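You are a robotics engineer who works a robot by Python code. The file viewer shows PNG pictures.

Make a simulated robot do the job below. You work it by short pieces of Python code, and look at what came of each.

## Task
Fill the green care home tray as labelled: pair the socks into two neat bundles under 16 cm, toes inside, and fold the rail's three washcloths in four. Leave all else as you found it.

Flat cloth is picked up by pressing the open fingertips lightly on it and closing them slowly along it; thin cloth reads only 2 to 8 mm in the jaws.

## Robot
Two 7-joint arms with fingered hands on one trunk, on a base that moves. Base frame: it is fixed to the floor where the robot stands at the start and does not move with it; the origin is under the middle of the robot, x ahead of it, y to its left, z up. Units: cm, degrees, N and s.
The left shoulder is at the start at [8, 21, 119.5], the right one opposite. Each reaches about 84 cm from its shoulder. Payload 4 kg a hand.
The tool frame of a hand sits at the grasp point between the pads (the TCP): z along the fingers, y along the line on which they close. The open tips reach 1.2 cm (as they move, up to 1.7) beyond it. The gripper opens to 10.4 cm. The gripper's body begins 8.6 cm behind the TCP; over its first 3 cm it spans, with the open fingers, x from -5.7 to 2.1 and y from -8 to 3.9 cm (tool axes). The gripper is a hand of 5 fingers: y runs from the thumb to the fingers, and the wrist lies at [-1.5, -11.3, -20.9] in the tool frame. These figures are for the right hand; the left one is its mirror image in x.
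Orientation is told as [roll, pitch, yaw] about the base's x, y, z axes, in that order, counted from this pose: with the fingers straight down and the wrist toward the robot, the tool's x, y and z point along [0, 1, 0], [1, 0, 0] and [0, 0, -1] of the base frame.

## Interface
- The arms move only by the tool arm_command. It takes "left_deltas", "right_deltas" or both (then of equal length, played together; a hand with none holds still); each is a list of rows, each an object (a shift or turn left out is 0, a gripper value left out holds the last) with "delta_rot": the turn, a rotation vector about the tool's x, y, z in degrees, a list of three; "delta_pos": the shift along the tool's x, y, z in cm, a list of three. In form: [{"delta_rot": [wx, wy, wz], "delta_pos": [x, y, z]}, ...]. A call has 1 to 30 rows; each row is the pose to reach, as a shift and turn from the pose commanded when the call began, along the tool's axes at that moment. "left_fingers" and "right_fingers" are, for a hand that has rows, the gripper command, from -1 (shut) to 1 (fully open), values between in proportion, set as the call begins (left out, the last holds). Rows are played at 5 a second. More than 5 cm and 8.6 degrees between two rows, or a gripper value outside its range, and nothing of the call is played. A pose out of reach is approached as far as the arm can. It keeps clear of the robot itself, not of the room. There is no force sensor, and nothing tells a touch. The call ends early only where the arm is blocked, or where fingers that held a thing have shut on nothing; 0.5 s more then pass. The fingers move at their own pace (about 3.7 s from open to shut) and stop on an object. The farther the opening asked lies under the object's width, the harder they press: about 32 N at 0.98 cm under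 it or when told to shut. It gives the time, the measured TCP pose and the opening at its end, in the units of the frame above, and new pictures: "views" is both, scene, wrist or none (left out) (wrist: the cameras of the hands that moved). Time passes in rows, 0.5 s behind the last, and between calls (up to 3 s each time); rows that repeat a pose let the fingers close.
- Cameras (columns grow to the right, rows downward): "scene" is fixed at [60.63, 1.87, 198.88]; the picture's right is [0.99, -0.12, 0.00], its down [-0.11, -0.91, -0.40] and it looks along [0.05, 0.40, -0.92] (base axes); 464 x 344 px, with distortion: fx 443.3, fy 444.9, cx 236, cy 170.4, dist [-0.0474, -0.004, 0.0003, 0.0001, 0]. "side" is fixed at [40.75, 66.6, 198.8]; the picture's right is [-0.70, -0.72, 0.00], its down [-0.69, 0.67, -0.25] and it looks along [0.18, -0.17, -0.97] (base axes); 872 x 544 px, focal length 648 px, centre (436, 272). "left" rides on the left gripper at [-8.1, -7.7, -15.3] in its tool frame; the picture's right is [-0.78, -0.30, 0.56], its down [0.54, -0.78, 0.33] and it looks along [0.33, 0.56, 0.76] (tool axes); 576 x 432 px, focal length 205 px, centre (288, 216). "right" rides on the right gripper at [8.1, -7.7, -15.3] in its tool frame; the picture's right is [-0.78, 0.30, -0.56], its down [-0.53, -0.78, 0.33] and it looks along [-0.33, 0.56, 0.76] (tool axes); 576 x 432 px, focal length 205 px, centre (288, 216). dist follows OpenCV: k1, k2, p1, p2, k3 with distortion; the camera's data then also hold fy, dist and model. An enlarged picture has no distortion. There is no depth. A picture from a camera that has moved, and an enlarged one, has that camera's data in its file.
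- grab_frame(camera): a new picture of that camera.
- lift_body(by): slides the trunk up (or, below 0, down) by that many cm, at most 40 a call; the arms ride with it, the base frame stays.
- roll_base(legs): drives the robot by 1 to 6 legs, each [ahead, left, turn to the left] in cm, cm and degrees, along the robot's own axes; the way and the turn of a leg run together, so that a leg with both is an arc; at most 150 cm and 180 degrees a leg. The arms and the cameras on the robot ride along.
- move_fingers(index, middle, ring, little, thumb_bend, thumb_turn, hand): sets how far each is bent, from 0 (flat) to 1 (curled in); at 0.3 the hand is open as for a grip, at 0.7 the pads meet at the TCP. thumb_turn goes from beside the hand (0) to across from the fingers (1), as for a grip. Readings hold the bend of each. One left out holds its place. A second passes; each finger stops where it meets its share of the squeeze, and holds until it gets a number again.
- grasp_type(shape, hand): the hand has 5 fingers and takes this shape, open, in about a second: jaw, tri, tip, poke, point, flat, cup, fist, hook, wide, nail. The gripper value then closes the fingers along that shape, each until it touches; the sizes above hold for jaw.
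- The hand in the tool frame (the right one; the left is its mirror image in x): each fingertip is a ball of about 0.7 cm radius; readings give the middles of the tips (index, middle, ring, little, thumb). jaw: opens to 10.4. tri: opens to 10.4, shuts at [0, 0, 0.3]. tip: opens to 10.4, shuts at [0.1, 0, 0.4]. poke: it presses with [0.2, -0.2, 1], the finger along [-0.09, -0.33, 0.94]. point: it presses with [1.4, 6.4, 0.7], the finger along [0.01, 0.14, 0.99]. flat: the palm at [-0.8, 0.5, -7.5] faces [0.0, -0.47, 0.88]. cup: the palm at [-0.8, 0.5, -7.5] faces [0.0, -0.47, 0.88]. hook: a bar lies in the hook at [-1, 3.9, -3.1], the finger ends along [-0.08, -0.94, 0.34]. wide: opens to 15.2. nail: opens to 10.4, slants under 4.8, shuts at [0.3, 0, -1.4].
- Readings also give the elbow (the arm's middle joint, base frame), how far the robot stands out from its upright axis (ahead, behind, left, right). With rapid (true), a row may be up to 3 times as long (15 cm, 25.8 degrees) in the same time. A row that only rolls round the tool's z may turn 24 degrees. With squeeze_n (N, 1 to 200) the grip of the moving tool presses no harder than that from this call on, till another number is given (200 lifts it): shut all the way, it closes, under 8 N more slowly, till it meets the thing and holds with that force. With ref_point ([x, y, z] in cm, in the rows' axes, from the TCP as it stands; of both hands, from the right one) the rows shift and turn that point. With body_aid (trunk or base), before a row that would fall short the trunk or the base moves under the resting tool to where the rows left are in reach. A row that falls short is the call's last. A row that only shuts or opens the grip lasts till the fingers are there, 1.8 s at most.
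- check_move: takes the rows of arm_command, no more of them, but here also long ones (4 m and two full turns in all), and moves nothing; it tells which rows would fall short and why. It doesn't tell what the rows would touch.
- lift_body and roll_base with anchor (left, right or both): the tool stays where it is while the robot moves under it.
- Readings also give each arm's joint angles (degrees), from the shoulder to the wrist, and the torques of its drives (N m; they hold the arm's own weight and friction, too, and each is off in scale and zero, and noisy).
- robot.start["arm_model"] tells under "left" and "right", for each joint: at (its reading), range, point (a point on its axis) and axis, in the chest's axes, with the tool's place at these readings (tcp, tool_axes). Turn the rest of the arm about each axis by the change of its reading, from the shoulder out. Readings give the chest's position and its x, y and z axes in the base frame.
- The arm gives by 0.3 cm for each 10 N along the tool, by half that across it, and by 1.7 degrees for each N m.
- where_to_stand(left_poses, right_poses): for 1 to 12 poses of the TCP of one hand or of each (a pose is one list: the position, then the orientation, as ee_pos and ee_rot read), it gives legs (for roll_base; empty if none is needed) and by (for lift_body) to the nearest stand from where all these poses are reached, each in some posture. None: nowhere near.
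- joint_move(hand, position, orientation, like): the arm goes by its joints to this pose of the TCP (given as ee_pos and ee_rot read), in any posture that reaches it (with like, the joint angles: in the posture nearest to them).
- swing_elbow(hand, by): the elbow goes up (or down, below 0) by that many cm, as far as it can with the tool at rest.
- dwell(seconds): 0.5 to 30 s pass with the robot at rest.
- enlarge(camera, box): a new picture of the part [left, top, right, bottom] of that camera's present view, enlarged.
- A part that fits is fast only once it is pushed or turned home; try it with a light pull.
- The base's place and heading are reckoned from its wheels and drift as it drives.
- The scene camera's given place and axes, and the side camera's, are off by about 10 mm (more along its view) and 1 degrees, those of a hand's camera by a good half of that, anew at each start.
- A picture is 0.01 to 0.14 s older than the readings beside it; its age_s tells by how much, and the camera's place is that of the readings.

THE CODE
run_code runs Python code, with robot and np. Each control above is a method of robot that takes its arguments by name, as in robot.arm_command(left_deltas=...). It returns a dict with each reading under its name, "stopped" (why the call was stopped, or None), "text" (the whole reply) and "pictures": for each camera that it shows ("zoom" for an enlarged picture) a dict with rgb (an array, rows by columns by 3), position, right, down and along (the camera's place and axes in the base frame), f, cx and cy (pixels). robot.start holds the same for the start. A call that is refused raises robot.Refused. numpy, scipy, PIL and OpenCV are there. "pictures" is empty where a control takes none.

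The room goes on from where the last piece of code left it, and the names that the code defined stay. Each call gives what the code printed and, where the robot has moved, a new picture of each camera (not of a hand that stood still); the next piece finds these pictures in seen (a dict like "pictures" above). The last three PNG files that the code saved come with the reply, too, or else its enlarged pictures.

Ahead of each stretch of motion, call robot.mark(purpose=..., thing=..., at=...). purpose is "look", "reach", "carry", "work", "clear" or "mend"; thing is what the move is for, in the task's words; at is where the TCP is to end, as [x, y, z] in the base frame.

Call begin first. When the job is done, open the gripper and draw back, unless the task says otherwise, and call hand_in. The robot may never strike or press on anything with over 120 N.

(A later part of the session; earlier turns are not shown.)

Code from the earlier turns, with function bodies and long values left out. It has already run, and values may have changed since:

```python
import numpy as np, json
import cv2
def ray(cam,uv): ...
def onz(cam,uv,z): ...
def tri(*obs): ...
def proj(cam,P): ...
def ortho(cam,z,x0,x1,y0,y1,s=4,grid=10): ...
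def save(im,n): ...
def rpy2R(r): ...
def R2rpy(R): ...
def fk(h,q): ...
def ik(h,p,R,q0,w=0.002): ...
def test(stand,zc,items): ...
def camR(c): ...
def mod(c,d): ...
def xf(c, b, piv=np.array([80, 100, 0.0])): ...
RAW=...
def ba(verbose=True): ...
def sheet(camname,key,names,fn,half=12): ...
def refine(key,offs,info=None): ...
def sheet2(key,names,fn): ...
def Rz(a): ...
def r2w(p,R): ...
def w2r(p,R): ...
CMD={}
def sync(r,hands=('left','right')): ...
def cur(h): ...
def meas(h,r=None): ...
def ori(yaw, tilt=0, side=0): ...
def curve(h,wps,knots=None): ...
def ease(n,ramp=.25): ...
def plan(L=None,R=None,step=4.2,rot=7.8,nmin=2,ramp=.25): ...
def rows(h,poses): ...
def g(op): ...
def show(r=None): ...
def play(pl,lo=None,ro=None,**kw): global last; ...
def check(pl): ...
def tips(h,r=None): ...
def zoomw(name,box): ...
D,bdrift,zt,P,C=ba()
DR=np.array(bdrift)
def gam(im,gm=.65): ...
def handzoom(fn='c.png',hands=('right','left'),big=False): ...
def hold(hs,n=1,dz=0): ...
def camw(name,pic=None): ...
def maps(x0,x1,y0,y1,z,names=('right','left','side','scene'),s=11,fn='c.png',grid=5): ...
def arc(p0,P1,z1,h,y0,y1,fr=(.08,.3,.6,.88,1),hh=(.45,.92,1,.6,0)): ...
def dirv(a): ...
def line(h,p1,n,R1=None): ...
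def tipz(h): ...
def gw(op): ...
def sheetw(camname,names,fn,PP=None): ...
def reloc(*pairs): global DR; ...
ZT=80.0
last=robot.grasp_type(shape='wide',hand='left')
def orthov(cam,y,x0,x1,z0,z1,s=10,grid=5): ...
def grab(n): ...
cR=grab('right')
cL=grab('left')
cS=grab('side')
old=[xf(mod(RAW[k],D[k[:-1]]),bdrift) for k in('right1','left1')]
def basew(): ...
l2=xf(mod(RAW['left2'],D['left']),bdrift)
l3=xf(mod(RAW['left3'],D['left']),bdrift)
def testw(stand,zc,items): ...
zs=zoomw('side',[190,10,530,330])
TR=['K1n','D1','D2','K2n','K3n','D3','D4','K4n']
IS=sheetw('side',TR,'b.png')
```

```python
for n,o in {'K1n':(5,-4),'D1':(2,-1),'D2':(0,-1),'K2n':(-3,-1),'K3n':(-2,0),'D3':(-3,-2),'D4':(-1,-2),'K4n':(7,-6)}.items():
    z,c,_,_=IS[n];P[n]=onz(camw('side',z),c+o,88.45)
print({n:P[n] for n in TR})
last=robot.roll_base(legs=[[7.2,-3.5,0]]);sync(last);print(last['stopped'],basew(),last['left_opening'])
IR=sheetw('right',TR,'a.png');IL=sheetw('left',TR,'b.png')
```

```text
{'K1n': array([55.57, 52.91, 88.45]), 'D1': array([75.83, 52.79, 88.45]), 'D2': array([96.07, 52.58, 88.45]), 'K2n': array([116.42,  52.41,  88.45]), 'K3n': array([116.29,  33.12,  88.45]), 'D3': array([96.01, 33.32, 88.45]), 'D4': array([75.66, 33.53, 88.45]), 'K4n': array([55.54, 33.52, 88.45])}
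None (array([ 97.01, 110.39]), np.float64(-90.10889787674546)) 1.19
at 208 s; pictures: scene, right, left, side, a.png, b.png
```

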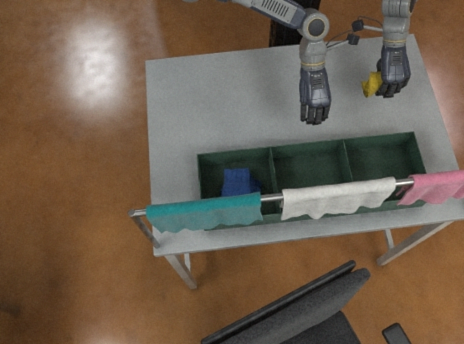

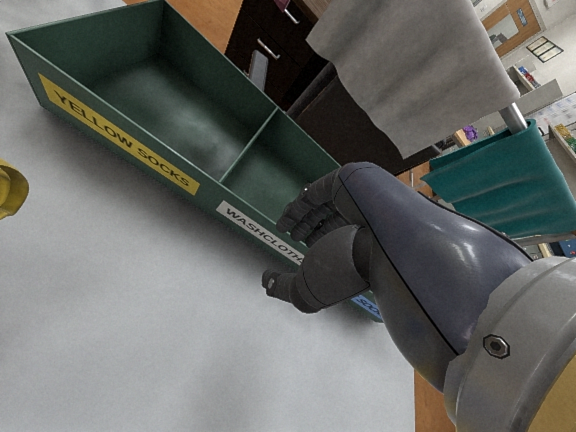

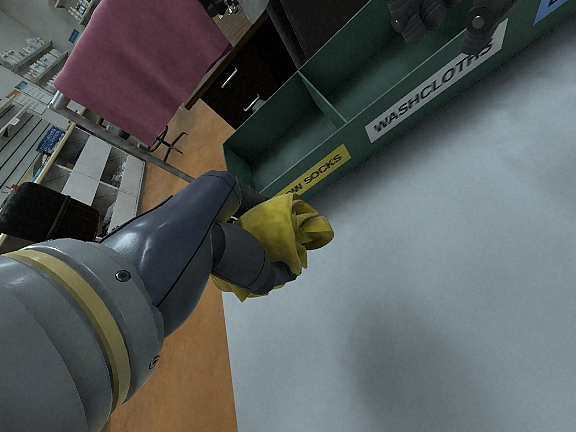

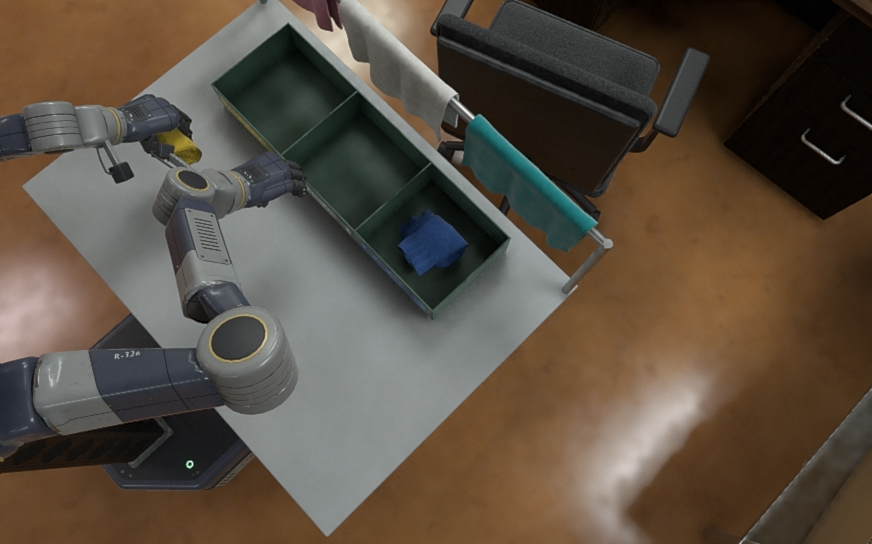

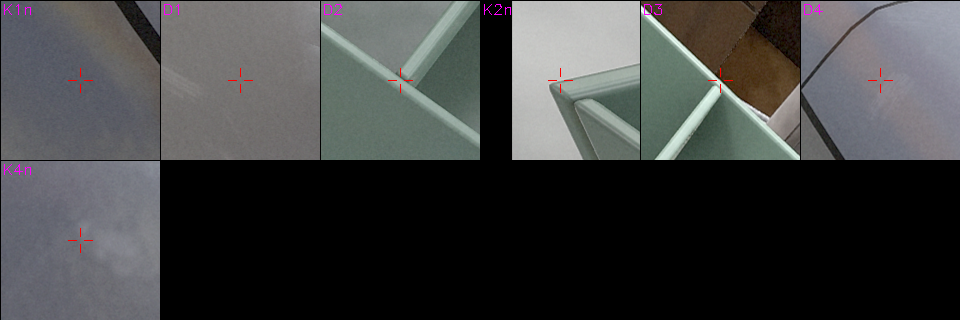

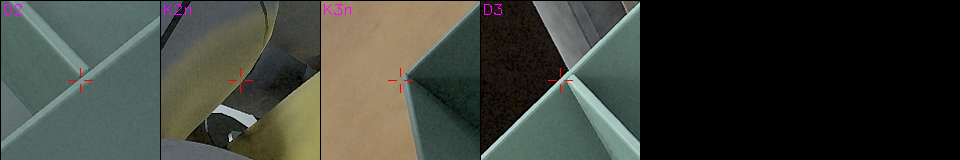

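```python
reloc((IR,{'D2':(3,5),'K2n':(12,18),'D3':(0,4)}),(IL,{'D2':(8,-5),'K3n':(5,-5),'D3':(10,-6)}))
def checkw(h,wps):
    pl={h:[(np.array(p,float),R) for p,R in wps]}
    r=robot.check_move(**{h+'_deltas':rows(h,pl[h])});print(r['text'].split('\n')[0])
xc=86.3
checkw('right',[((xc-9.1,34,117),ori(-90,20,15)),((xc-9.1,30.8,110.2),ori(-90,20,15)),((xc-9.1,34,118),ori(-90,20,15)),((xc,58,104),ori(-90,10,15)),((xc,58,96),ori(-90,10,15)),((xc,73,83),ori(-90,10,15)),((xc,65,90),ori(-45,4)),((xc,65,81.3),ori(0,4)),((xc,62,100),ori(-30,0)),((86,49,108),ori(-90,0)),((86,37,94),ori(-90,0)),((86,46,83),ori(-90,-10))])
checkw('left',[((106.2,43,93),ori(-92,0)),((106.2,43,82.8),ori(-92,0)),((106.2,43,98),ori(-92,0)),((xc+9.1,44,112),ori(-90,20,-15)),((xc+9.1,30.8,110.2),ori(-90,20,-15)),((xc+9.1,34,118),ori(-90,20,-15)),((xc+18,58,104),ori(-90,10,-15)),((xc+18,73,83),ori(-90,10,-15)),((xc+20,65,90),ori(-135,4)),((xc+20,65,81.3),ori(-180,4)),((xc+16,62,100),ori(-150,0)),((86,49,108),ori(-90,0)),((86,37,94),ori(-90,0)),((86,46,83),ori(-90,-10))])
show()
```

```text
drift [1.19 2.75 0.79] -> [1.37 2.66 0.82] res cm [ 0.08  0.09  0.   -0.1   0.15  0.09  0.05  0.   -0.02  0.08 -0.12  0.05]
right hand would fall short: row 6, 7, 8, 9, 10, 11, 12 (row 6: joint 5 at its end (1 is at the shoulder); short by 18.6 cm and 0.0 degrees; another posture of the arm reaches the last pose; with body_aid the robot looks for a place from which the rows are in reach)
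left hand would fall short: row 13, 14 (row 13: joint 4 at its end (1 is at the shoulder); short by 4.7 cm and 0.0 degrees; the last pose is in reach with the trunk moved by -10.0 cm; with body_aid the robot looks for a place from which the rows are in reach)
left p [108.5   64.69  91.98] err [0. 0. 0.] rpy [  0.   -1.7 -92.1] open 1.19 q [ 60.  23. -93. 110.  -0. -76.  38.] elb [128.  94. 102.]
right p [88.49 58.65 94.97] err [0. 0. 0.] rpy [  0.    0.1 -87.9] open 3.12 q [  30.   86. -116.   99. -140.   58.  -89.] elb [ 58.  74. 129.]
t 206.9 stopped None chest [96.08, 106.52, 129.73]
at 211 s; pictures: scene, side
```

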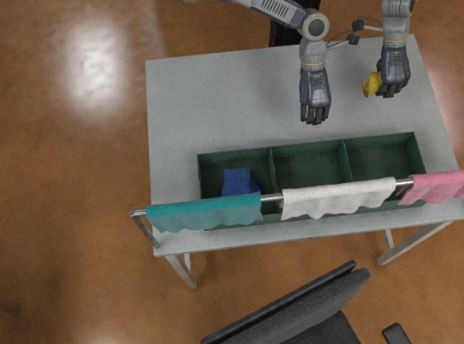

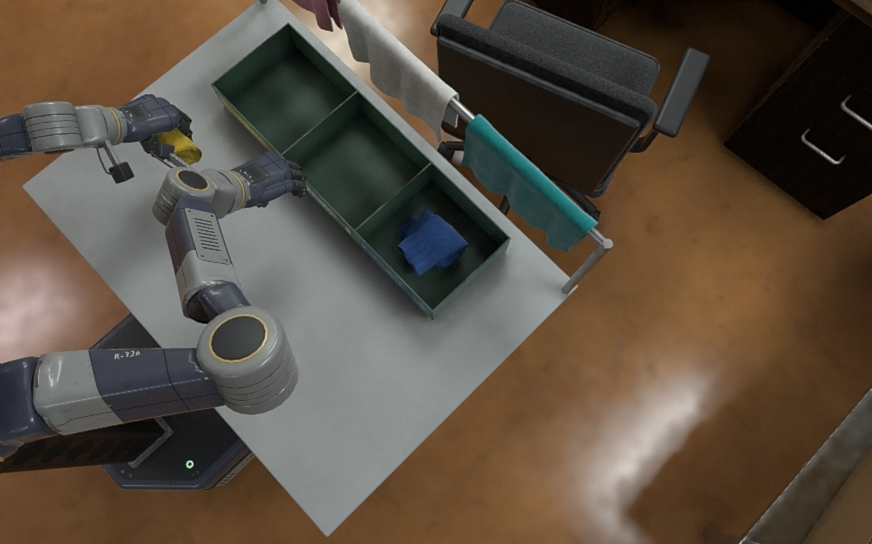

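```python
def chestw():
    return r2w(last['chest position'],np.array(last['chest axes']).T)
def fkw(h,q):
    c,Rc=chestw();p,R,pts=fk(h,q);return c+Rc@p,Rc@R,c+pts@Rc.T
def ikw(h,p,R,q0,w=.002):
    c,Rc=chestw();return ik(h,Rc.T@(np.array(p)-c),Rc.T@R,q0,w)
qr=np.array(last['right_joint angles']);print(fkw('right',qr)[0],meas('right')[0])
ql=np.array(last['left_joint angles']);pL,RL,_=fk('left',ql)
for sg in ([1,1,1,1,1,1,1],[1,1,1,1,-1,1,-1],[1,1,1,1,1,-1,1],[1,1,1,1,-1,-1,-1]):
    p,R,_=fk('right',ql*sg);print(sg,p,pL,R[:,1],RL[:,1])
for goal in [(74,48,116),(72,56,116)]:
  for q0 in ([30,70,-70,70,50,-50,20],[30,60,-70,70,30,-50,40]):
    q,e,_=ikw('right',goal,ori(-90,20,15),q0);print(goal,q.round(0),round(e,2))
  for s in np.linspace(0,1,7):
    p,R,pts=fkw('right',qr+(q-qr)*s);print('   tcp',p.round(0),'cam',(p+R@[9,-9,-16.5]).round(0),'elbow',pts[3].round(0))
```

```text
[88.35 58.85 95.08] [88.49 58.65 94.97]
[1, 1, 1, 1, 1, 1, 1] [ 44.66 -11.21 -37.49] [ 44.67  10.94 -37.46] [1.   0.04 0.04] [ 1.   -0.04  0.04]
[1, 1, 1, 1, -1, 1, -1] [ 45.77 -15.69 -36.74] [ 44.67  10.94 -37.46] [ 0.49  0.8  -0.35] [ 1.   -0.04  0.04]
[1, 1, 1, 1, 1, -1, 1] [25.65 -3.06  3.44] [ 44.67  10.94 -37.46] [-0.43 -0.58  0.7 ] [ 1.   -0.04  0.04]
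[1, 1, 1, 1, -1, -1, -1] [29.44 -5.4   5.32] [ 44.67  10.94 -37.46] [-0.93  0.18  0.31] [ 1.   -0.04  0.04]
(74, 48, 116) [ 55.  65. -62.  96.  51. -60.  31.] 0.0
(74, 48, 116) [ 54.  64. -60.  96.  50. -62.  30.] 0.0
   tcp [88. 59. 95.] cam [ 97.  68. 112.] elbow [ 60.  76. 129.]
   tcp [101.  63. 101.] cam [ 95.  62. 121.] elbow [ 58.  78. 126.]
   tcp [106.  59. 116.] cam [ 87.  56. 124.] elbow [ 57.  80. 124.]
   tcp [ 98.  49. 128.] cam [ 80.  55. 120.] elbow [ 55.  81. 122.]
   tcp [ 84.  42. 129.] cam [ 79.  58. 117.] elbow [ 55.  83. 120.]
   tcp [ 74.  42. 122.] cam [ 81.  62. 122.] elbow [ 54.  85. 117.]
   tcp [ 74.  48. 116.] cam [ 78.  63. 130.] elbow [ 54.  88. 115.]
(72, 56, 116) [ 69.  60. -63. 112.  54. -66.  30.] 0.0
(72, 56, 116) [ 68.  58. -62. 112.  53. -67.  29.] 0.0
   tcp [88. 59. 95.] cam [ 97.  68. 112.] elbow [ 60.  76. 129.]
   tcp [101.  65. 101.] cam [ 94.  63. 121.] elbow [ 57.  79. 126.]
   tcp [105.  61. 117.] cam [ 85.  58. 123.] elbow [ 55.  81. 123.]
   tcp [ 95.  52. 129.] cam [ 78.  58. 119.] elbow [ 53.  84. 120.]
   tcp [ 80.  47. 129.] cam [ 77.  63. 117.] elbow [ 52.  88. 118.]
   tcp [ 72.  48. 122.] cam [ 79.  68. 122.] elbow [ 52.  91. 115.]
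   tcp [ 72.  56. 116.] cam [ 76.  71. 130.] elbow [ 52.  94. 113.]
at 211 s; pictures: none, as the robot has not moved
```

```python
qm=np.array([45,80,-95,88,-135,8,-115]);pm,Rm_,pts=fkw('right',qm);print(pm,R2rpy(Rm_),pts[3])
for q in([45,72,-95,88,-135,8,-125],[50,72,-90,85,-135,8,-130],[48,70,-88,80,-130,8,-135]):
    p,R,pts=fkw('right',np.array(q));print(q,p,R2rpy(R),pts[3])
```

```text
[ 92.67  46.43 115.06] [ 35.32 -33.96 -78.86] [ 53.87  82.13 124.56]
[45, 72, -95, 88, -135, 8, -125] [ 93.94  47.9  110.85] [ 33.   -34.18 -75.46] [ 54.58  82.84 120.49]
[50, 72, -90, 85, -135, 8, -130] [ 86.27  43.42 113.95] [ 29.76 -39.58 -82.  ] [ 53.06  84.84 120.33]
[48, 70, -88, 80, -130, 8, -135] [ 85.04  41.29 112.89] [ 32.05 -38.31 -86.18] [ 53.93  84.28 119.27]
at 211 s; pictures: none, as the robot has not moved
```

```python
qm=np.array([62,68,-85,88,-130,6,-135]);pm,Rm_,pts=fkw('right',qm);print(pm,R2rpy(Rm_),pts[3])
plL=plan(L=[((107.2,54,ZT+13.5),ori(-92,3)),((106.5,44.3,ZT+12),ori(-91,3)),((106.4,43.1,ZT+7),),((106.4,43.0,ZT+2.2),)],R=[((80,56,105),ori(-90,15,10)),(pm,Rm_)],step=3.4)
check(plL)
play(plL);show()
handzoom('b.png',hands=['left'],big=True)
```

```text
[ 76.43  43.38 117.77] [ 39.39 -43.54 -97.98] [ 50.76  90.38 118.2 ]
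14 rows: every row is in reach
left fingertips at the last pose, as now bent (base frame): [[103.6, 39.2, 81.9], [105.3, 39.1, 81.9], [107.0, 39.6, 82.2], [108.5, 39.5, 83.5], [104.3, 42.2, 81.9]]
right fingertips at the last pose, as now bent (base frame): [[74.8, 39.2, 119.6], [73.4, 38.7, 118.8], [71.8, 38.4, 118.3], [69.8, 38.4, 118.4], [74.7, 42.5, 115.9]]
left p [106.4   43.09  82.29] err [0.   0.09 0.09] rpy [  0.1  -3.3 -91.1] open 1.19 q [ 10.  48. -63.  43.  16. -42.  44.] elb [122.  78. 109.]
right p [ 76.58  43.57 117.83] err [0.15 0.2  0.06] rpy [ 39.4 -43.5 -98. ] open 3.12 q [  63.   70.  -87.   89. -141.    5. -122.] elb [ 49.  89. 119.]
t 214.5 stopped None chest [96.04, 106.61, 129.75]
at 215 s; pictures: scene, right, left, side, b.png
```

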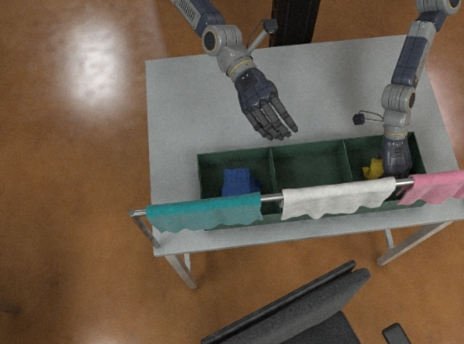

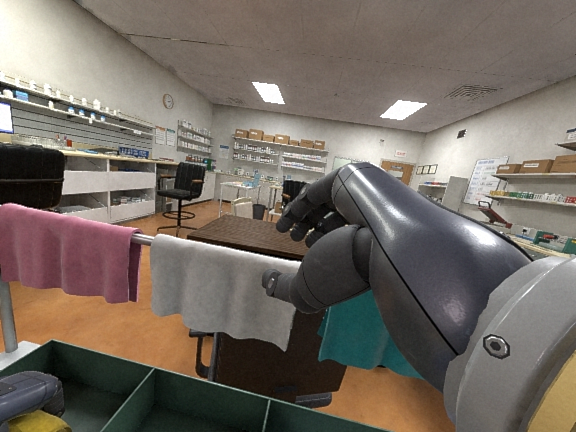

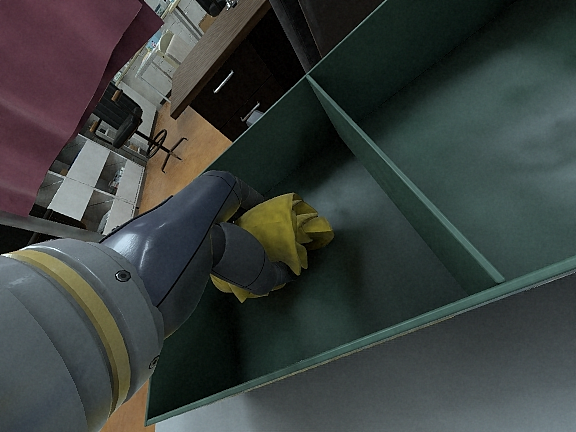

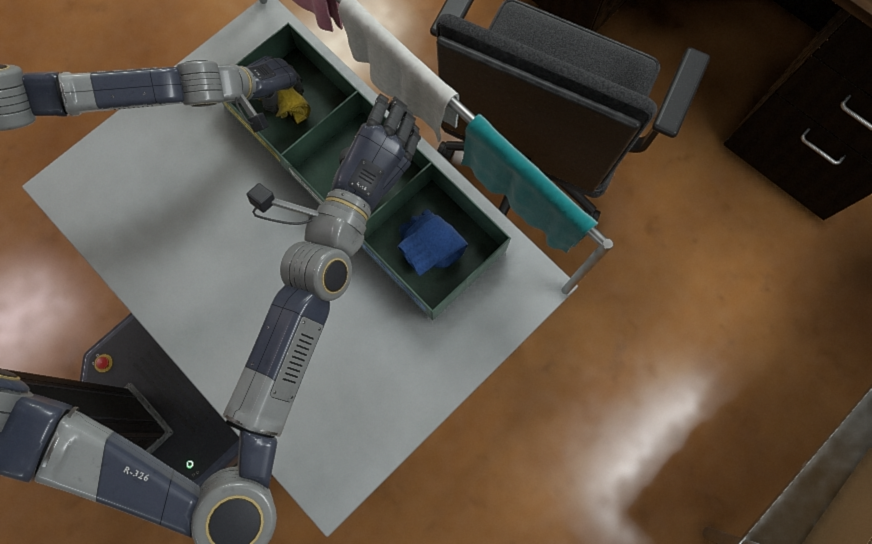

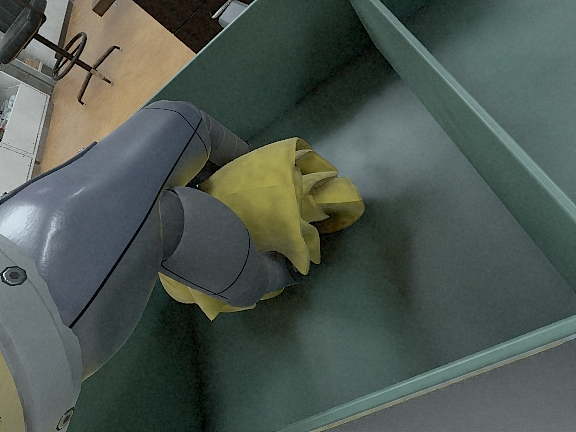

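```python
robot.mark(purpose='clear',thing='yellow sock bundle',at=[102,46,ZT+24])
play(hold(['left'],17),lo=gw(11.3));print(last['left_opening'])
handzoom('b.png',hands=['left'],big=True)
play(plan(L=[((106.4,43.2,ZT+8),),((106,46,ZT+15),),((103.5,49,ZT+25),ori(-91,10,-6))],step=3.5));show()
save(gam(zoomw('side',[205,20,365,165])['rgb'],.6),'a.png')
maps(94,120,31,56,ZT+3,names=('left','side'),s=18,grid=2)
qr=np.array(last['right_joint angles'])
goal=(77.1,37,118.5)
q,e,_=ikw('right',goal,ori(-90,20,15),[45,70,-62,72,50,-52,28]);print(q,e)
for s in np.linspace(0,1,7):
    p,R,pts=fkw('right',qr+(q-qr)*s);print('   tcp',p.round(0),'cam',(p+R@[9,-9,-16.5]).round(0),'elbow',pts[3].round(0))
```

```text
11.22
left p [103.53  49.21 105.09] err [0.03 0.21 0.09] rpy [ -5.8  -9.8 -91. ] open 11.22 q [ 22.  53. -61.  90.  19. -76.  47.] elb [127.  78. 111.]
right p [ 76.57  43.55 117.82] err [0.14 0.18 0.05] rpy [ 39.4 -43.4 -98. ] open 3.12 q [  63.   70.  -87.   89. -141.    5. -122.] elb [ 49.  88. 119.]
t 221.1 stopped None chest [96.05, 106.63, 129.7]
[ 35.66  76.48 -59.63  66.99  54.61 -53.11  26.72] 0.0002941864414382703
   tcp [ 76.  44. 118.] cam [ 76.  63. 125.] elbow [ 50.  91. 119.]
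   tcp [ 78.  43. 128.] cam [ 68.  60. 134.] elbow [ 51.  89. 119.]
   tcp [ 72.  41. 137.] cam [ 59.  56. 133.] elbow [ 52.  87. 120.]
   tcp [ 64.  37. 138.] cam [ 57.  53. 125.] elbow [ 53.  85. 120.]
   tcp [ 60.  35. 131.] cam [ 65.  51. 120.] elbow [ 55.  83. 121.]
   tcp [ 65.  34. 122.] cam [ 76.  52. 123.] elbow [ 56.  81. 121.]
   tcp [ 77.  37. 118.] cam [ 82.  52. 133.] elbow [ 58.  79. 122.]
at 221 s; pictures: scene, left, side, b.png, a.png, c.png
```

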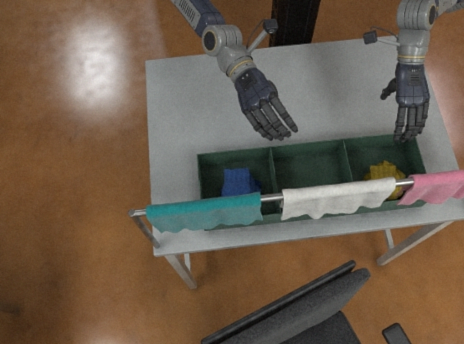

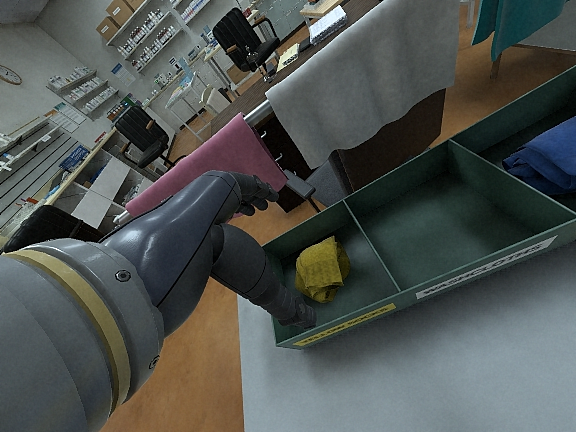

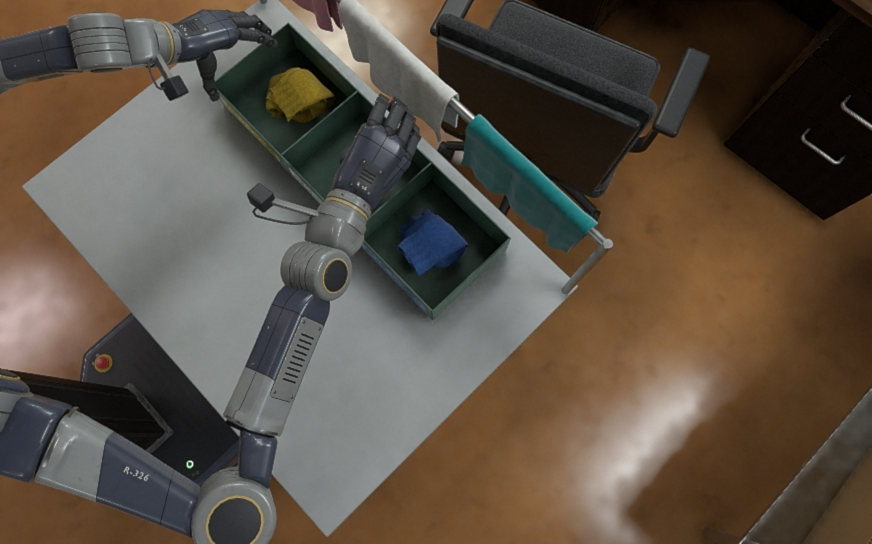

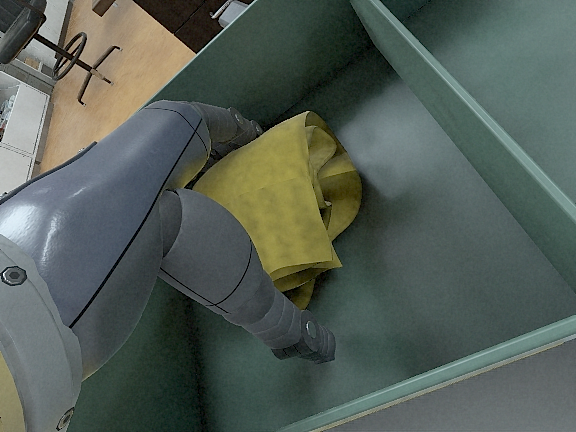

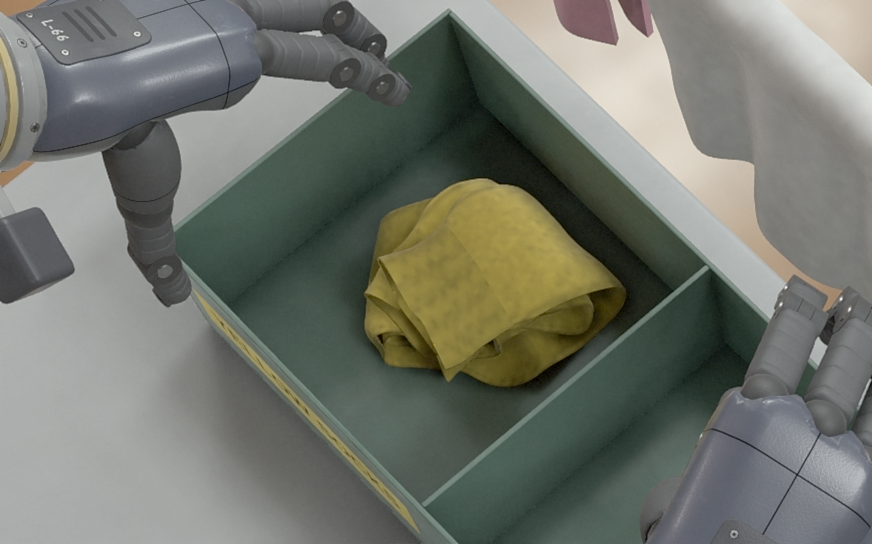

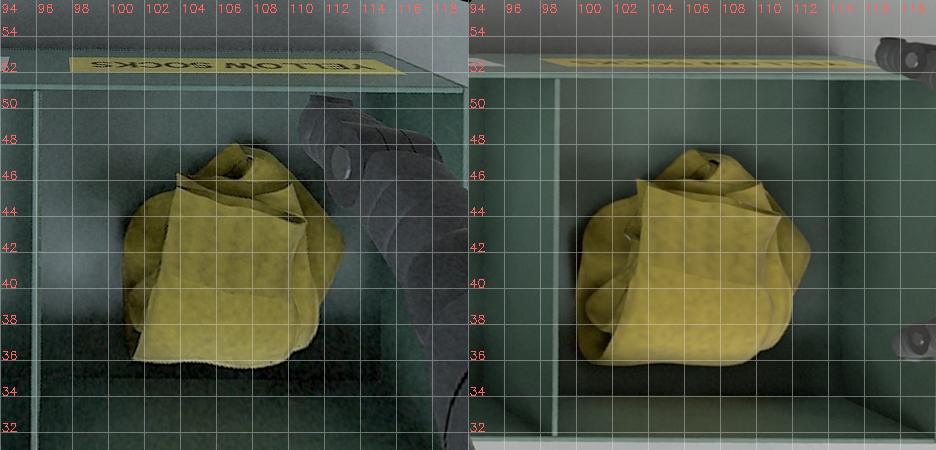

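```python
robot.mark(purpose='reach',thing='white washcloth on the rail',at=[75.5,28,110.3])
goal=np.array([76.8,41.5,118.5]);Rg=rpy2R([33,-39,-96])
q,e,_=ikw('right',goal,Rg,[58,70,-82,86,40,-12,55]);print(q,e)
for s in np.linspace(0,1,5):
    p,R,pts=fkw('right',qr+(q-qr)*s);print('   tcp',p.round(0),'cam',(p+R@[9,-9,-16.5]).round(0),'elbow',pts[3].round(0))
pr,Rr_=w2r(goal,Rg)
last=robot.joint_move(hand='right',position=[float(v) for v in pr],orientation=[float(v) for v in R2rpy(Rr_)],like=[float(v) for v in q]);CMD['right']=(pr,Rr_);show()
last=robot.grasp_type(shape='jaw',hand='left')
cR=grab('right');cL=grab('left')
save(np.vstack([orthov(c,31.9,68,104,92,116,s=24,grid=2) for c in (cR,cL)]),'a.png')
save(gam(ortho(zoomw('side',[320,0,500,150]),110.5,68,104,24,38,s=24,grid=2),.8),'b.png')
save(gam(ortho(zoomw('scene',[255,160,425,235]),110.5,68,104,24,38,s=24,grid=2),.8),'c.png')
```

```text
[ 57.09  74.81 -84.3   85.74  44.21 -14.48  55.58] 0.00030197737385442234
   tcp [ 76.  44. 118.] cam [ 76.  63. 125.] elbow [ 50.  91. 119.]
   tcp [ 77.  44. 126.] cam [ 63.  58. 132.] elbow [ 50.  90. 120.]
   tcp [ 71.  41. 128.] cam [ 58.  55. 119.] elbow [ 50.  89. 120.]
   tcp [ 71.  39. 121.] cam [ 71.  59. 114.] elbow [ 51.  88. 121.]
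   tcp [ 77.  42. 118.] cam [ 77.  60. 127.] elbow [ 51.  88. 122.]
left p [103.52  49.2  105.09] err [0.02 0.2  0.09] rpy [ -5.8  -9.8 -91. ] open 11.22 q [ 22.  53. -61.  90.  19. -76.  47.] elb [127.  78. 111.]
right p [ 76.84  41.5  118.46] err [ 0.04 -0.   -0.04] rpy [ 33.1 -38.9 -96.1] open 3.12 q [ 58.  74. -83.  86.  46. -15.  53.] elb [ 50.  86. 121.]
t 225.7 stopped None chest [96.05, 106.62, 129.63]
at 227 s; pictures: scene, right, left, side, a.png, b.png, c.png
```

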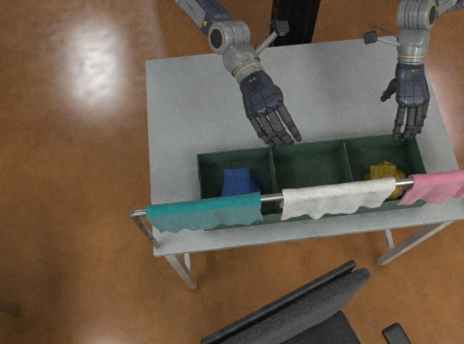

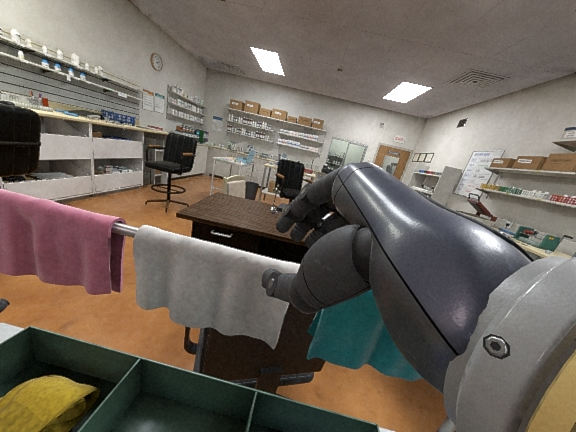

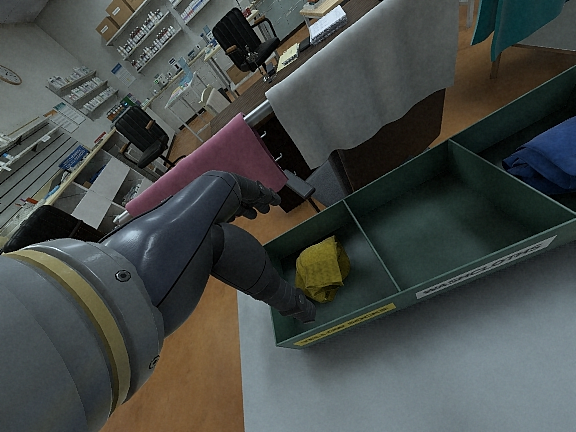

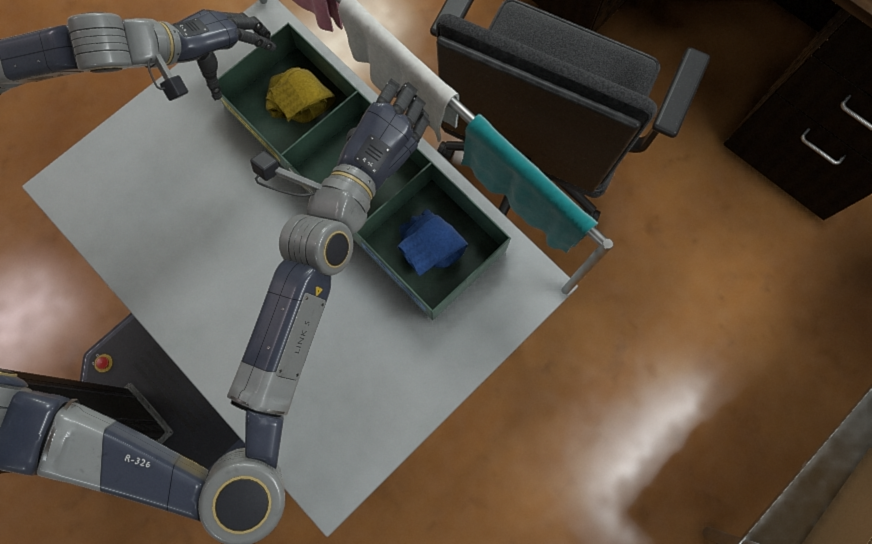

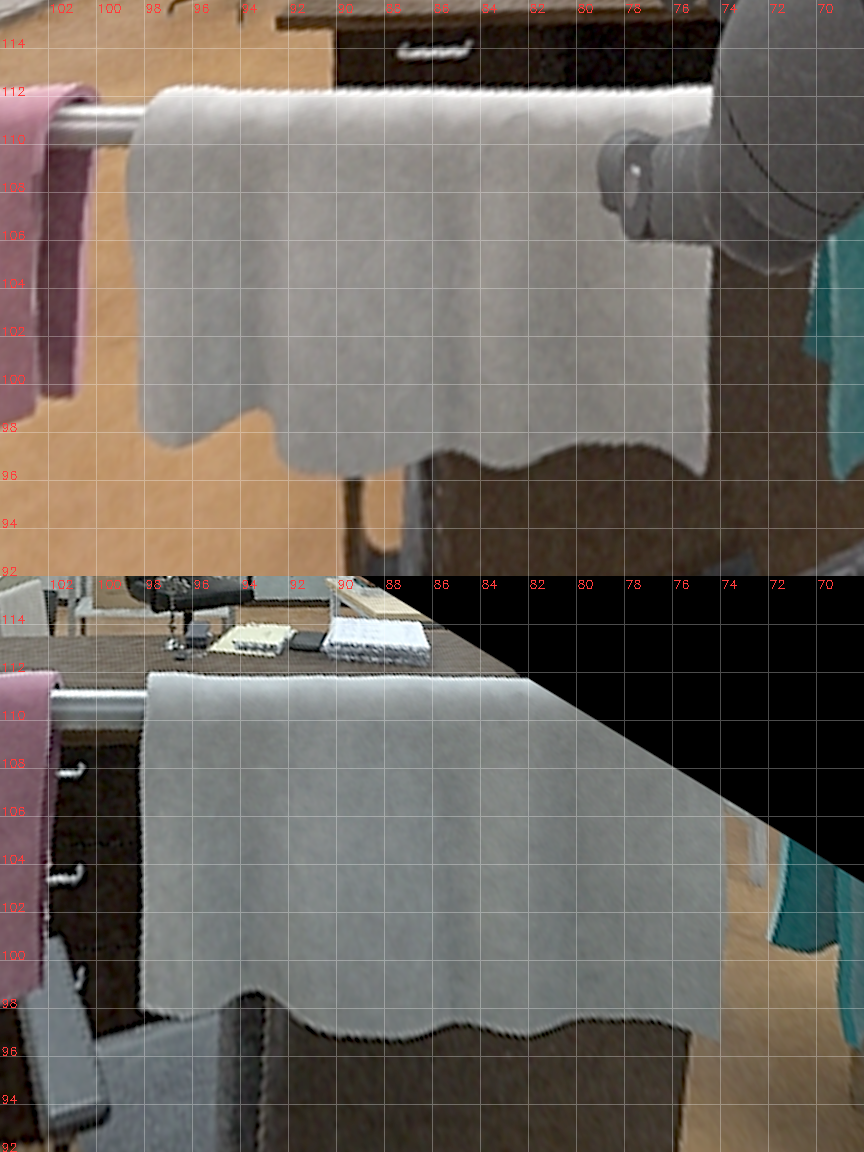

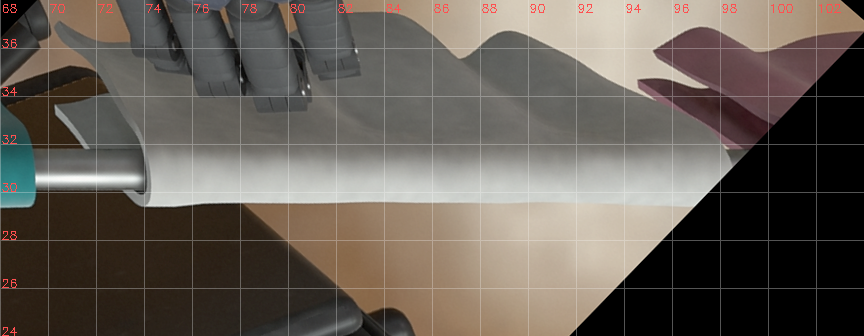

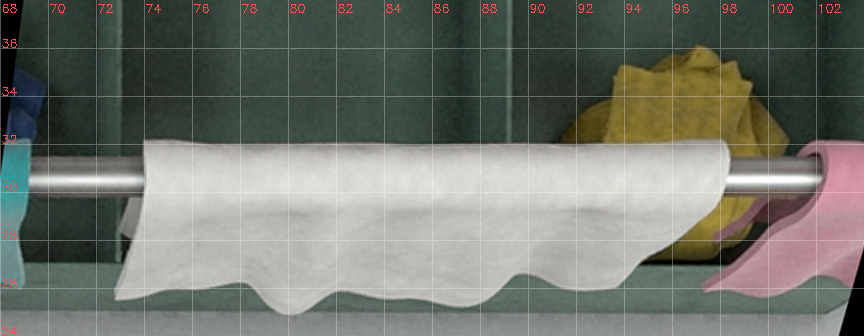

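```python
RY,RZ=30.8,110.15
def railposes(xr,xl,tilt=12,roll=15):
    oR=ori(-90,tilt,roll);oL=ori(-90,tilt,-roll)
    return (np.array([xr,RY,RZ])-.15*oR[:,2],oR),(np.array([xl,RY,RZ])-.15*oL[:,2],oL)
(gR,oR),(gL,oL)=railposes(77.1,95.1)
up=np.array([0,np.sin(np.radians(12)),np.cos(np.radians(12))])
pl=plan(L=[((98.5,42,116),ori(-90,12,-12)),(gL+7.5*up+[0,1,0],oL),(gL+4*up,oL)],R=[((77,37,119),ori(-92,25,22)),(gR+7.5*up+[0,1,0],oR),(gR+4*up,oR)],step=3);check(pl)
play(pl,lo=4.3,ro=4.3,squeeze_n=12);show()
handzoom('b.png',big=True)
print(tips('left'),tips('right'))
```

```text
14 rows: every row is in reach
left fingertips at the last pose, as now bent (base frame): [[92.1, 23.3, 115.4], [93.7, 23.0, 114.9], [95.4, 23.0, 114.9], [97.4, 23.5, 116.2], [92.9, 34.8, 113.0]]
right fingertips at the last pose, as now bent (base frame): [[75.3, 26.7, 114.5], [73.7, 26.6, 114.0], [72.0, 26.6, 114.0], [70.2, 26.5, 114.8], [74.7, 31.5, 113.4]]
left p [ 95.23  31.82 114.34] err [0.09 0.16 0.14] rpy [-14.9 -12.2 -90. ] open 4.25 q [ -6.  81. -45.  31.  34. -53.  34.] elb [115.  69. 124.]
right p [ 77.07  31.58 114.19] err [ 0.01 -0.08 -0.01] rpy [ 15.  -12.1 -90. ] open 4.05 q [ 27.  93. -92.  40.  95. -40.  16.] elb [ 59.  74. 131.]
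t 230.4 stopped None chest [96.04, 106.49, 129.63]
[[ 94.51  29.03 114.74]
 [ 96.12  28.75 114.31]
 [ 97.85  28.93 114.33]
 [ 99.67  28.83 115.17]
 [ 95.14  34.57 113.48]] [[ 77.75  28.79 114.58]
 [ 76.07  28.74 114.07]
 [ 74.54  28.48 114.01]
 [ 72.63  28.59 114.99]
 [ 77.12  34.4  113.28]]
at 230 s; pictures: scene, right, left, side, b.png
```

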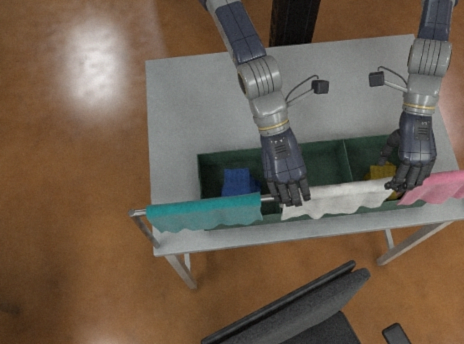

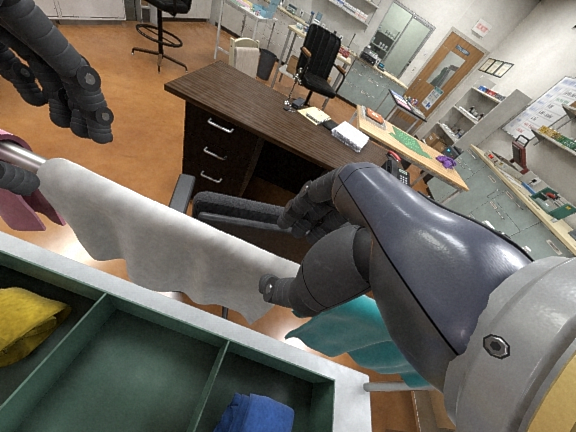

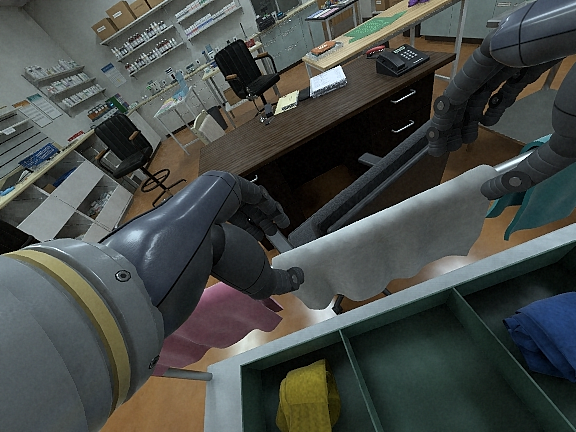

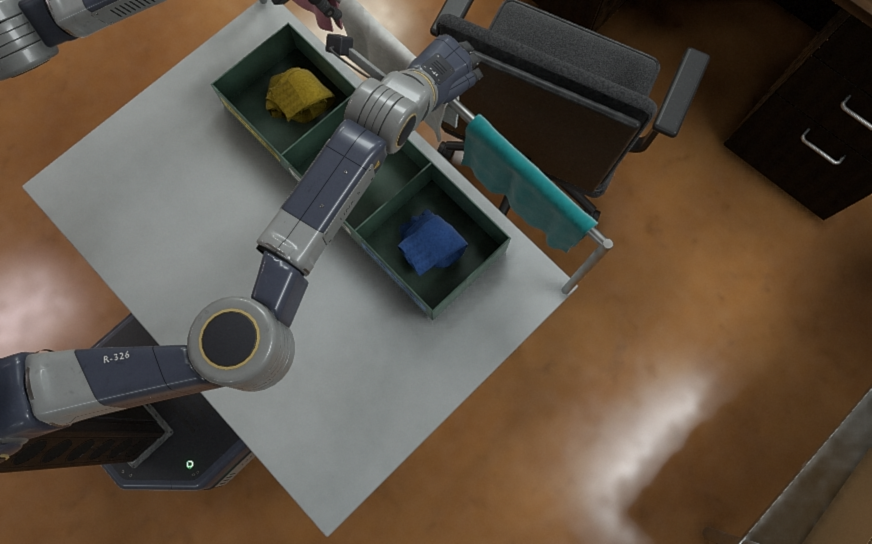

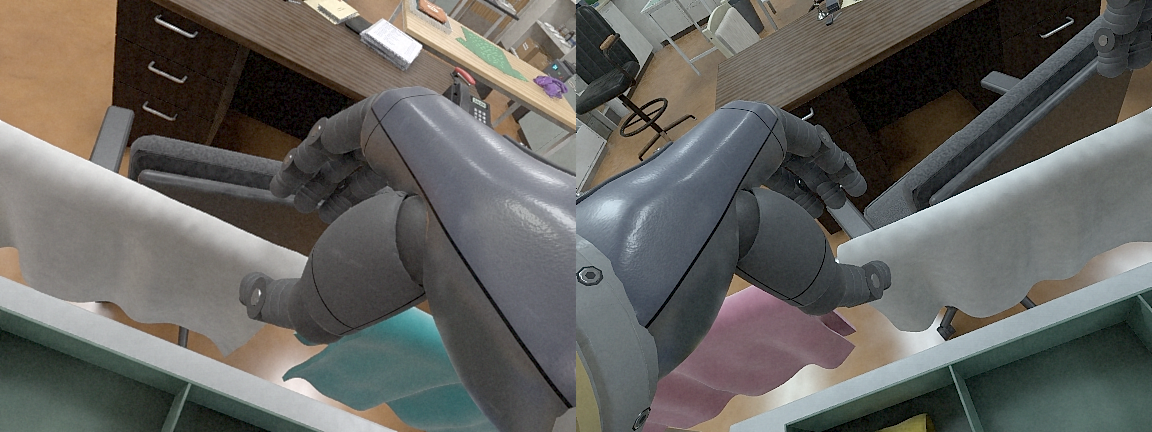

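```python
robot.mark(purpose='work',thing='pinch the white washcloth at its fold',at=[75.5,28.6,113])
play(plan(L=[(gL-.3*up,oL)],R=[(gR-.3*up,oR)],step=1.3));
play(hold(['left','right'],2),lo=0,ro=0);print(last['left_opening'],last['right_opening'],'\n',tips('left'),'\n',tips('right'))
handzoom('a.png')
n=14
play({'left':line('left',gL+2.2*up,n),'right':line('right',gR+2.2*up,n)});show();print(last['left_fingertips'],last['right_fingertips'])
handzoom('b.png')
save(gam(zoomw('scene',[255,160,425,235])['rgb'],.8),'c.png')
```

```text
0.99 0.99 
 [[ 94.55  29.36 110.18]
 [ 96.15  29.28 109.74]
 [ 97.92  29.38 109.62]
 [ 99.67  29.75 110.53]
 [ 95.13  32.55 109.48]] 
 [[ 77.89  29.37 110.06]
 [ 75.99  29.24 109.55]
 [ 74.37  29.43 109.57]
 [ 72.55  29.81 110.4 ]
 [ 77.02  32.61 109.23]]
left p [ 95.26  31.49 112.53] err [0.12 0.2  0.09] rpy [-14.9 -12.1 -90. ] open 0.4 q [ -6.  80. -47.  30.  35. -50.  34.] elb [115.  70. 123.]
right p [ 77.06  31.31 112.47] err [-0.    0.02  0.03] rpy [ 15.  -12.1 -89.9] open 0.2 q [ 26.  91. -92.  39.  95. -38.  15.] elb [ 60.  73. 130.]
t 238.3 stopped None chest [96.04, 106.49, 129.66]
[[-0.58, 0.7, 0.39], [1.03, 0.74, 0.28], [2.73, 0.26, 0.05], [4.26, 0.63, -1.22], [0.01, -0.97, 0.16]] [[0.61, 0.58, 0.38], [-1.16, 0.6, 0.43], [-2.68, 0.57, -0.12], [-4.21, 0.39, -1.22], [0.17, -1.2, 0.25]]
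at 239 s; pictures: scene, right, left, side, a.png, b.png, c.png
```

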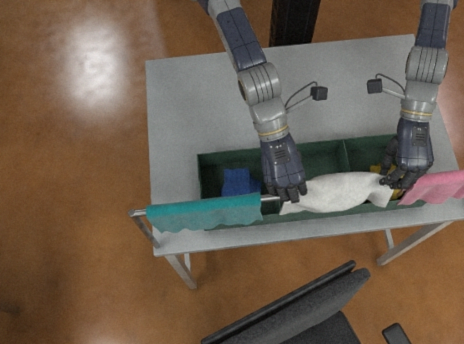

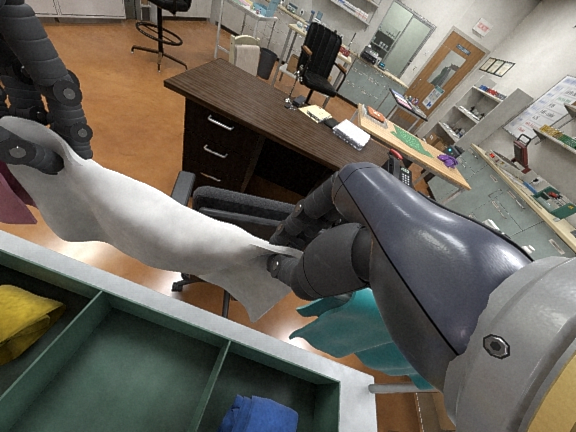

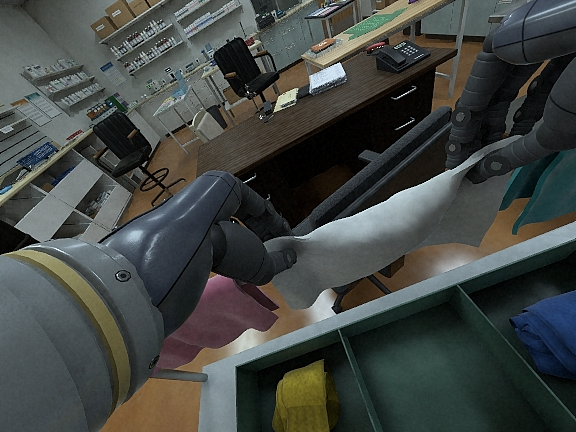

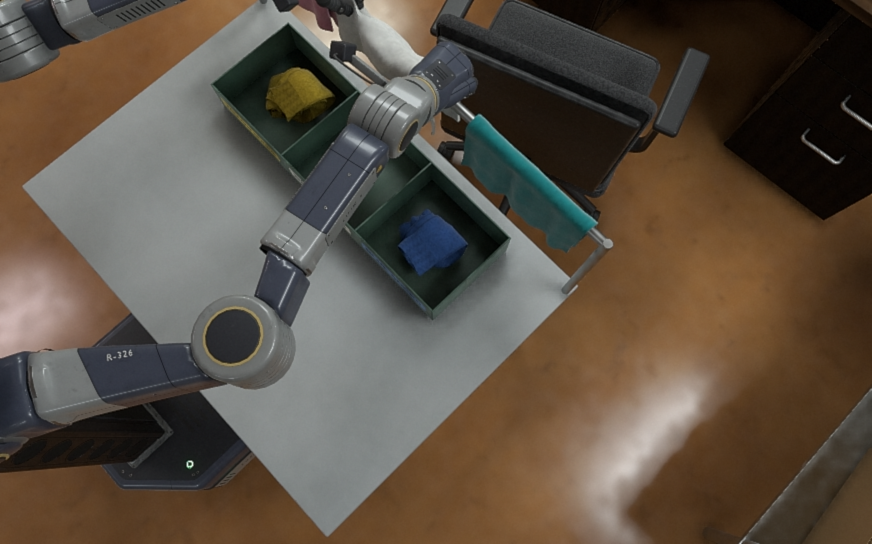

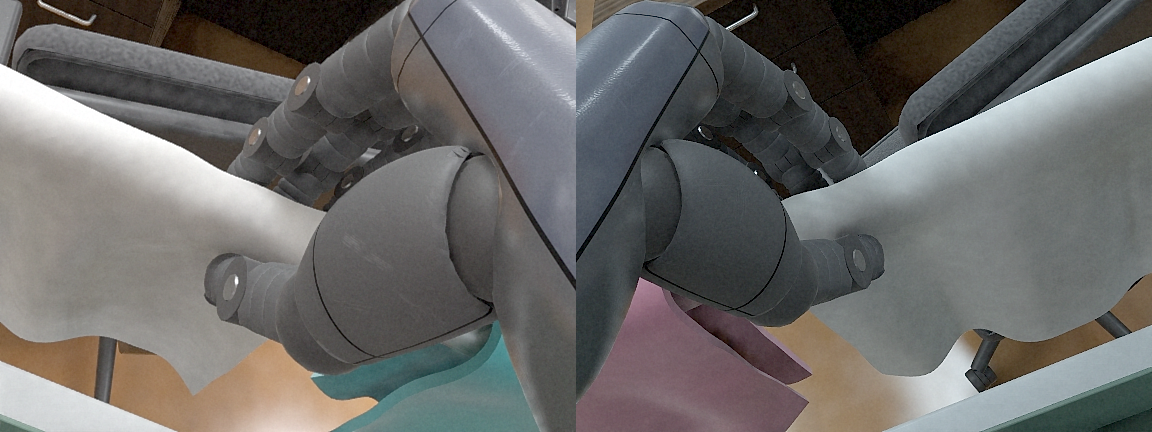

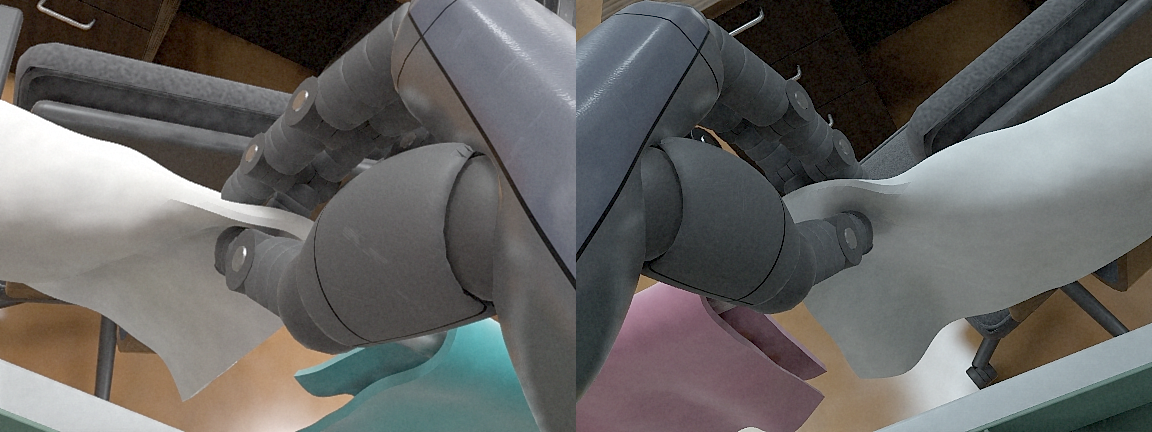

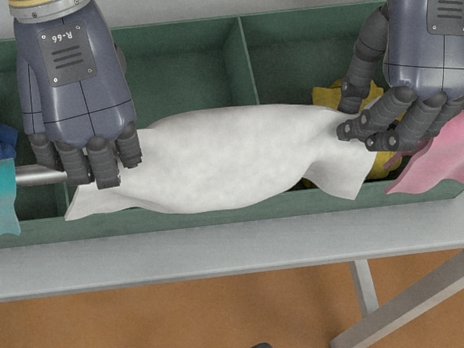

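```python
robot.mark(purpose='carry',thing='white washcloth, doubled, to the table',at=[83.5,69,ZT+3])
def both(seq,half,roll=12):
    return dict(L=[((x+half,y,z),ori(-90,t,-roll)) for x,y,z,t in seq],R=[((x-half,y,z),ori(-90,t,roll)) for x,y,z,t in seq])
seq=[(86.1,32.8,118,13),(86.5,38,123,15),(89,49,117,16),(93,56.5,104,16),(94,57.5,ZT+15.5,16)]
pl=plan(**both(seq,9.25),step=3.0);check(pl)
check(plan(**both(seq+[(94,64,ZT+8.5,20),(94,73,ZT+2.9,25)],9.25),step=4.5))
play(pl);show()
save(gam(zoomw('scene',[245,70,425,200])['rgb'],.8),'c.png')
```

```text
24 rows: every row is in reach
left fingertips at the last pose, as now bent (base frame): [[100.6, 53.9, 95.5], [102.3, 53.7, 95.3], [103.9, 54.3, 95.1], [105.6, 54.3, 95.9], [101.2, 55.6, 95.1]]
right fingertips at the last pose, as now bent (base frame): [[83.4, 54.2, 95.4], [81.7, 54.0, 95.1], [80.1, 54.3, 95.2], [78.4, 54.7, 95.9], [82.9, 55.9, 94.9]]
22 rows: every row is in reach
left fingertips at the last pose, as now bent (base frame): [[100.8, 69.4, 83.0], [102.5, 69.2, 82.8], [104.1, 69.7, 82.5], [105.8, 69.8, 83.3], [101.5, 71.0, 82.3]]
right fingertips at the last pose, as now bent (base frame): [[83.6, 69.7, 82.9], [82.0, 69.4, 82.6], [80.3, 69.8, 82.6], [78.6, 70.2, 83.3], [83.1, 71.3, 82.1]]
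left p [103.27  57.62  95.53] err [0.02 0.12 0.03] rpy [-11.8 -15.8 -90. ] open 0.37 q [ 47.  26. -84. 103.  -3. -59.  51.] elb [128.  91. 103.]
right p [84.79 57.48 95.55] err [ 0.04 -0.02  0.05] rpy [ 12.  -15.8 -90.1] open 0.15 q [ 26.   5. -33. 106.   7. -56.  10.] elb [ 74.  99. 100.]
t 246.6 stopped None chest [96.15, 106.74, 129.78]
at 247 s; pictures: scene, right, left, side, c.png
```

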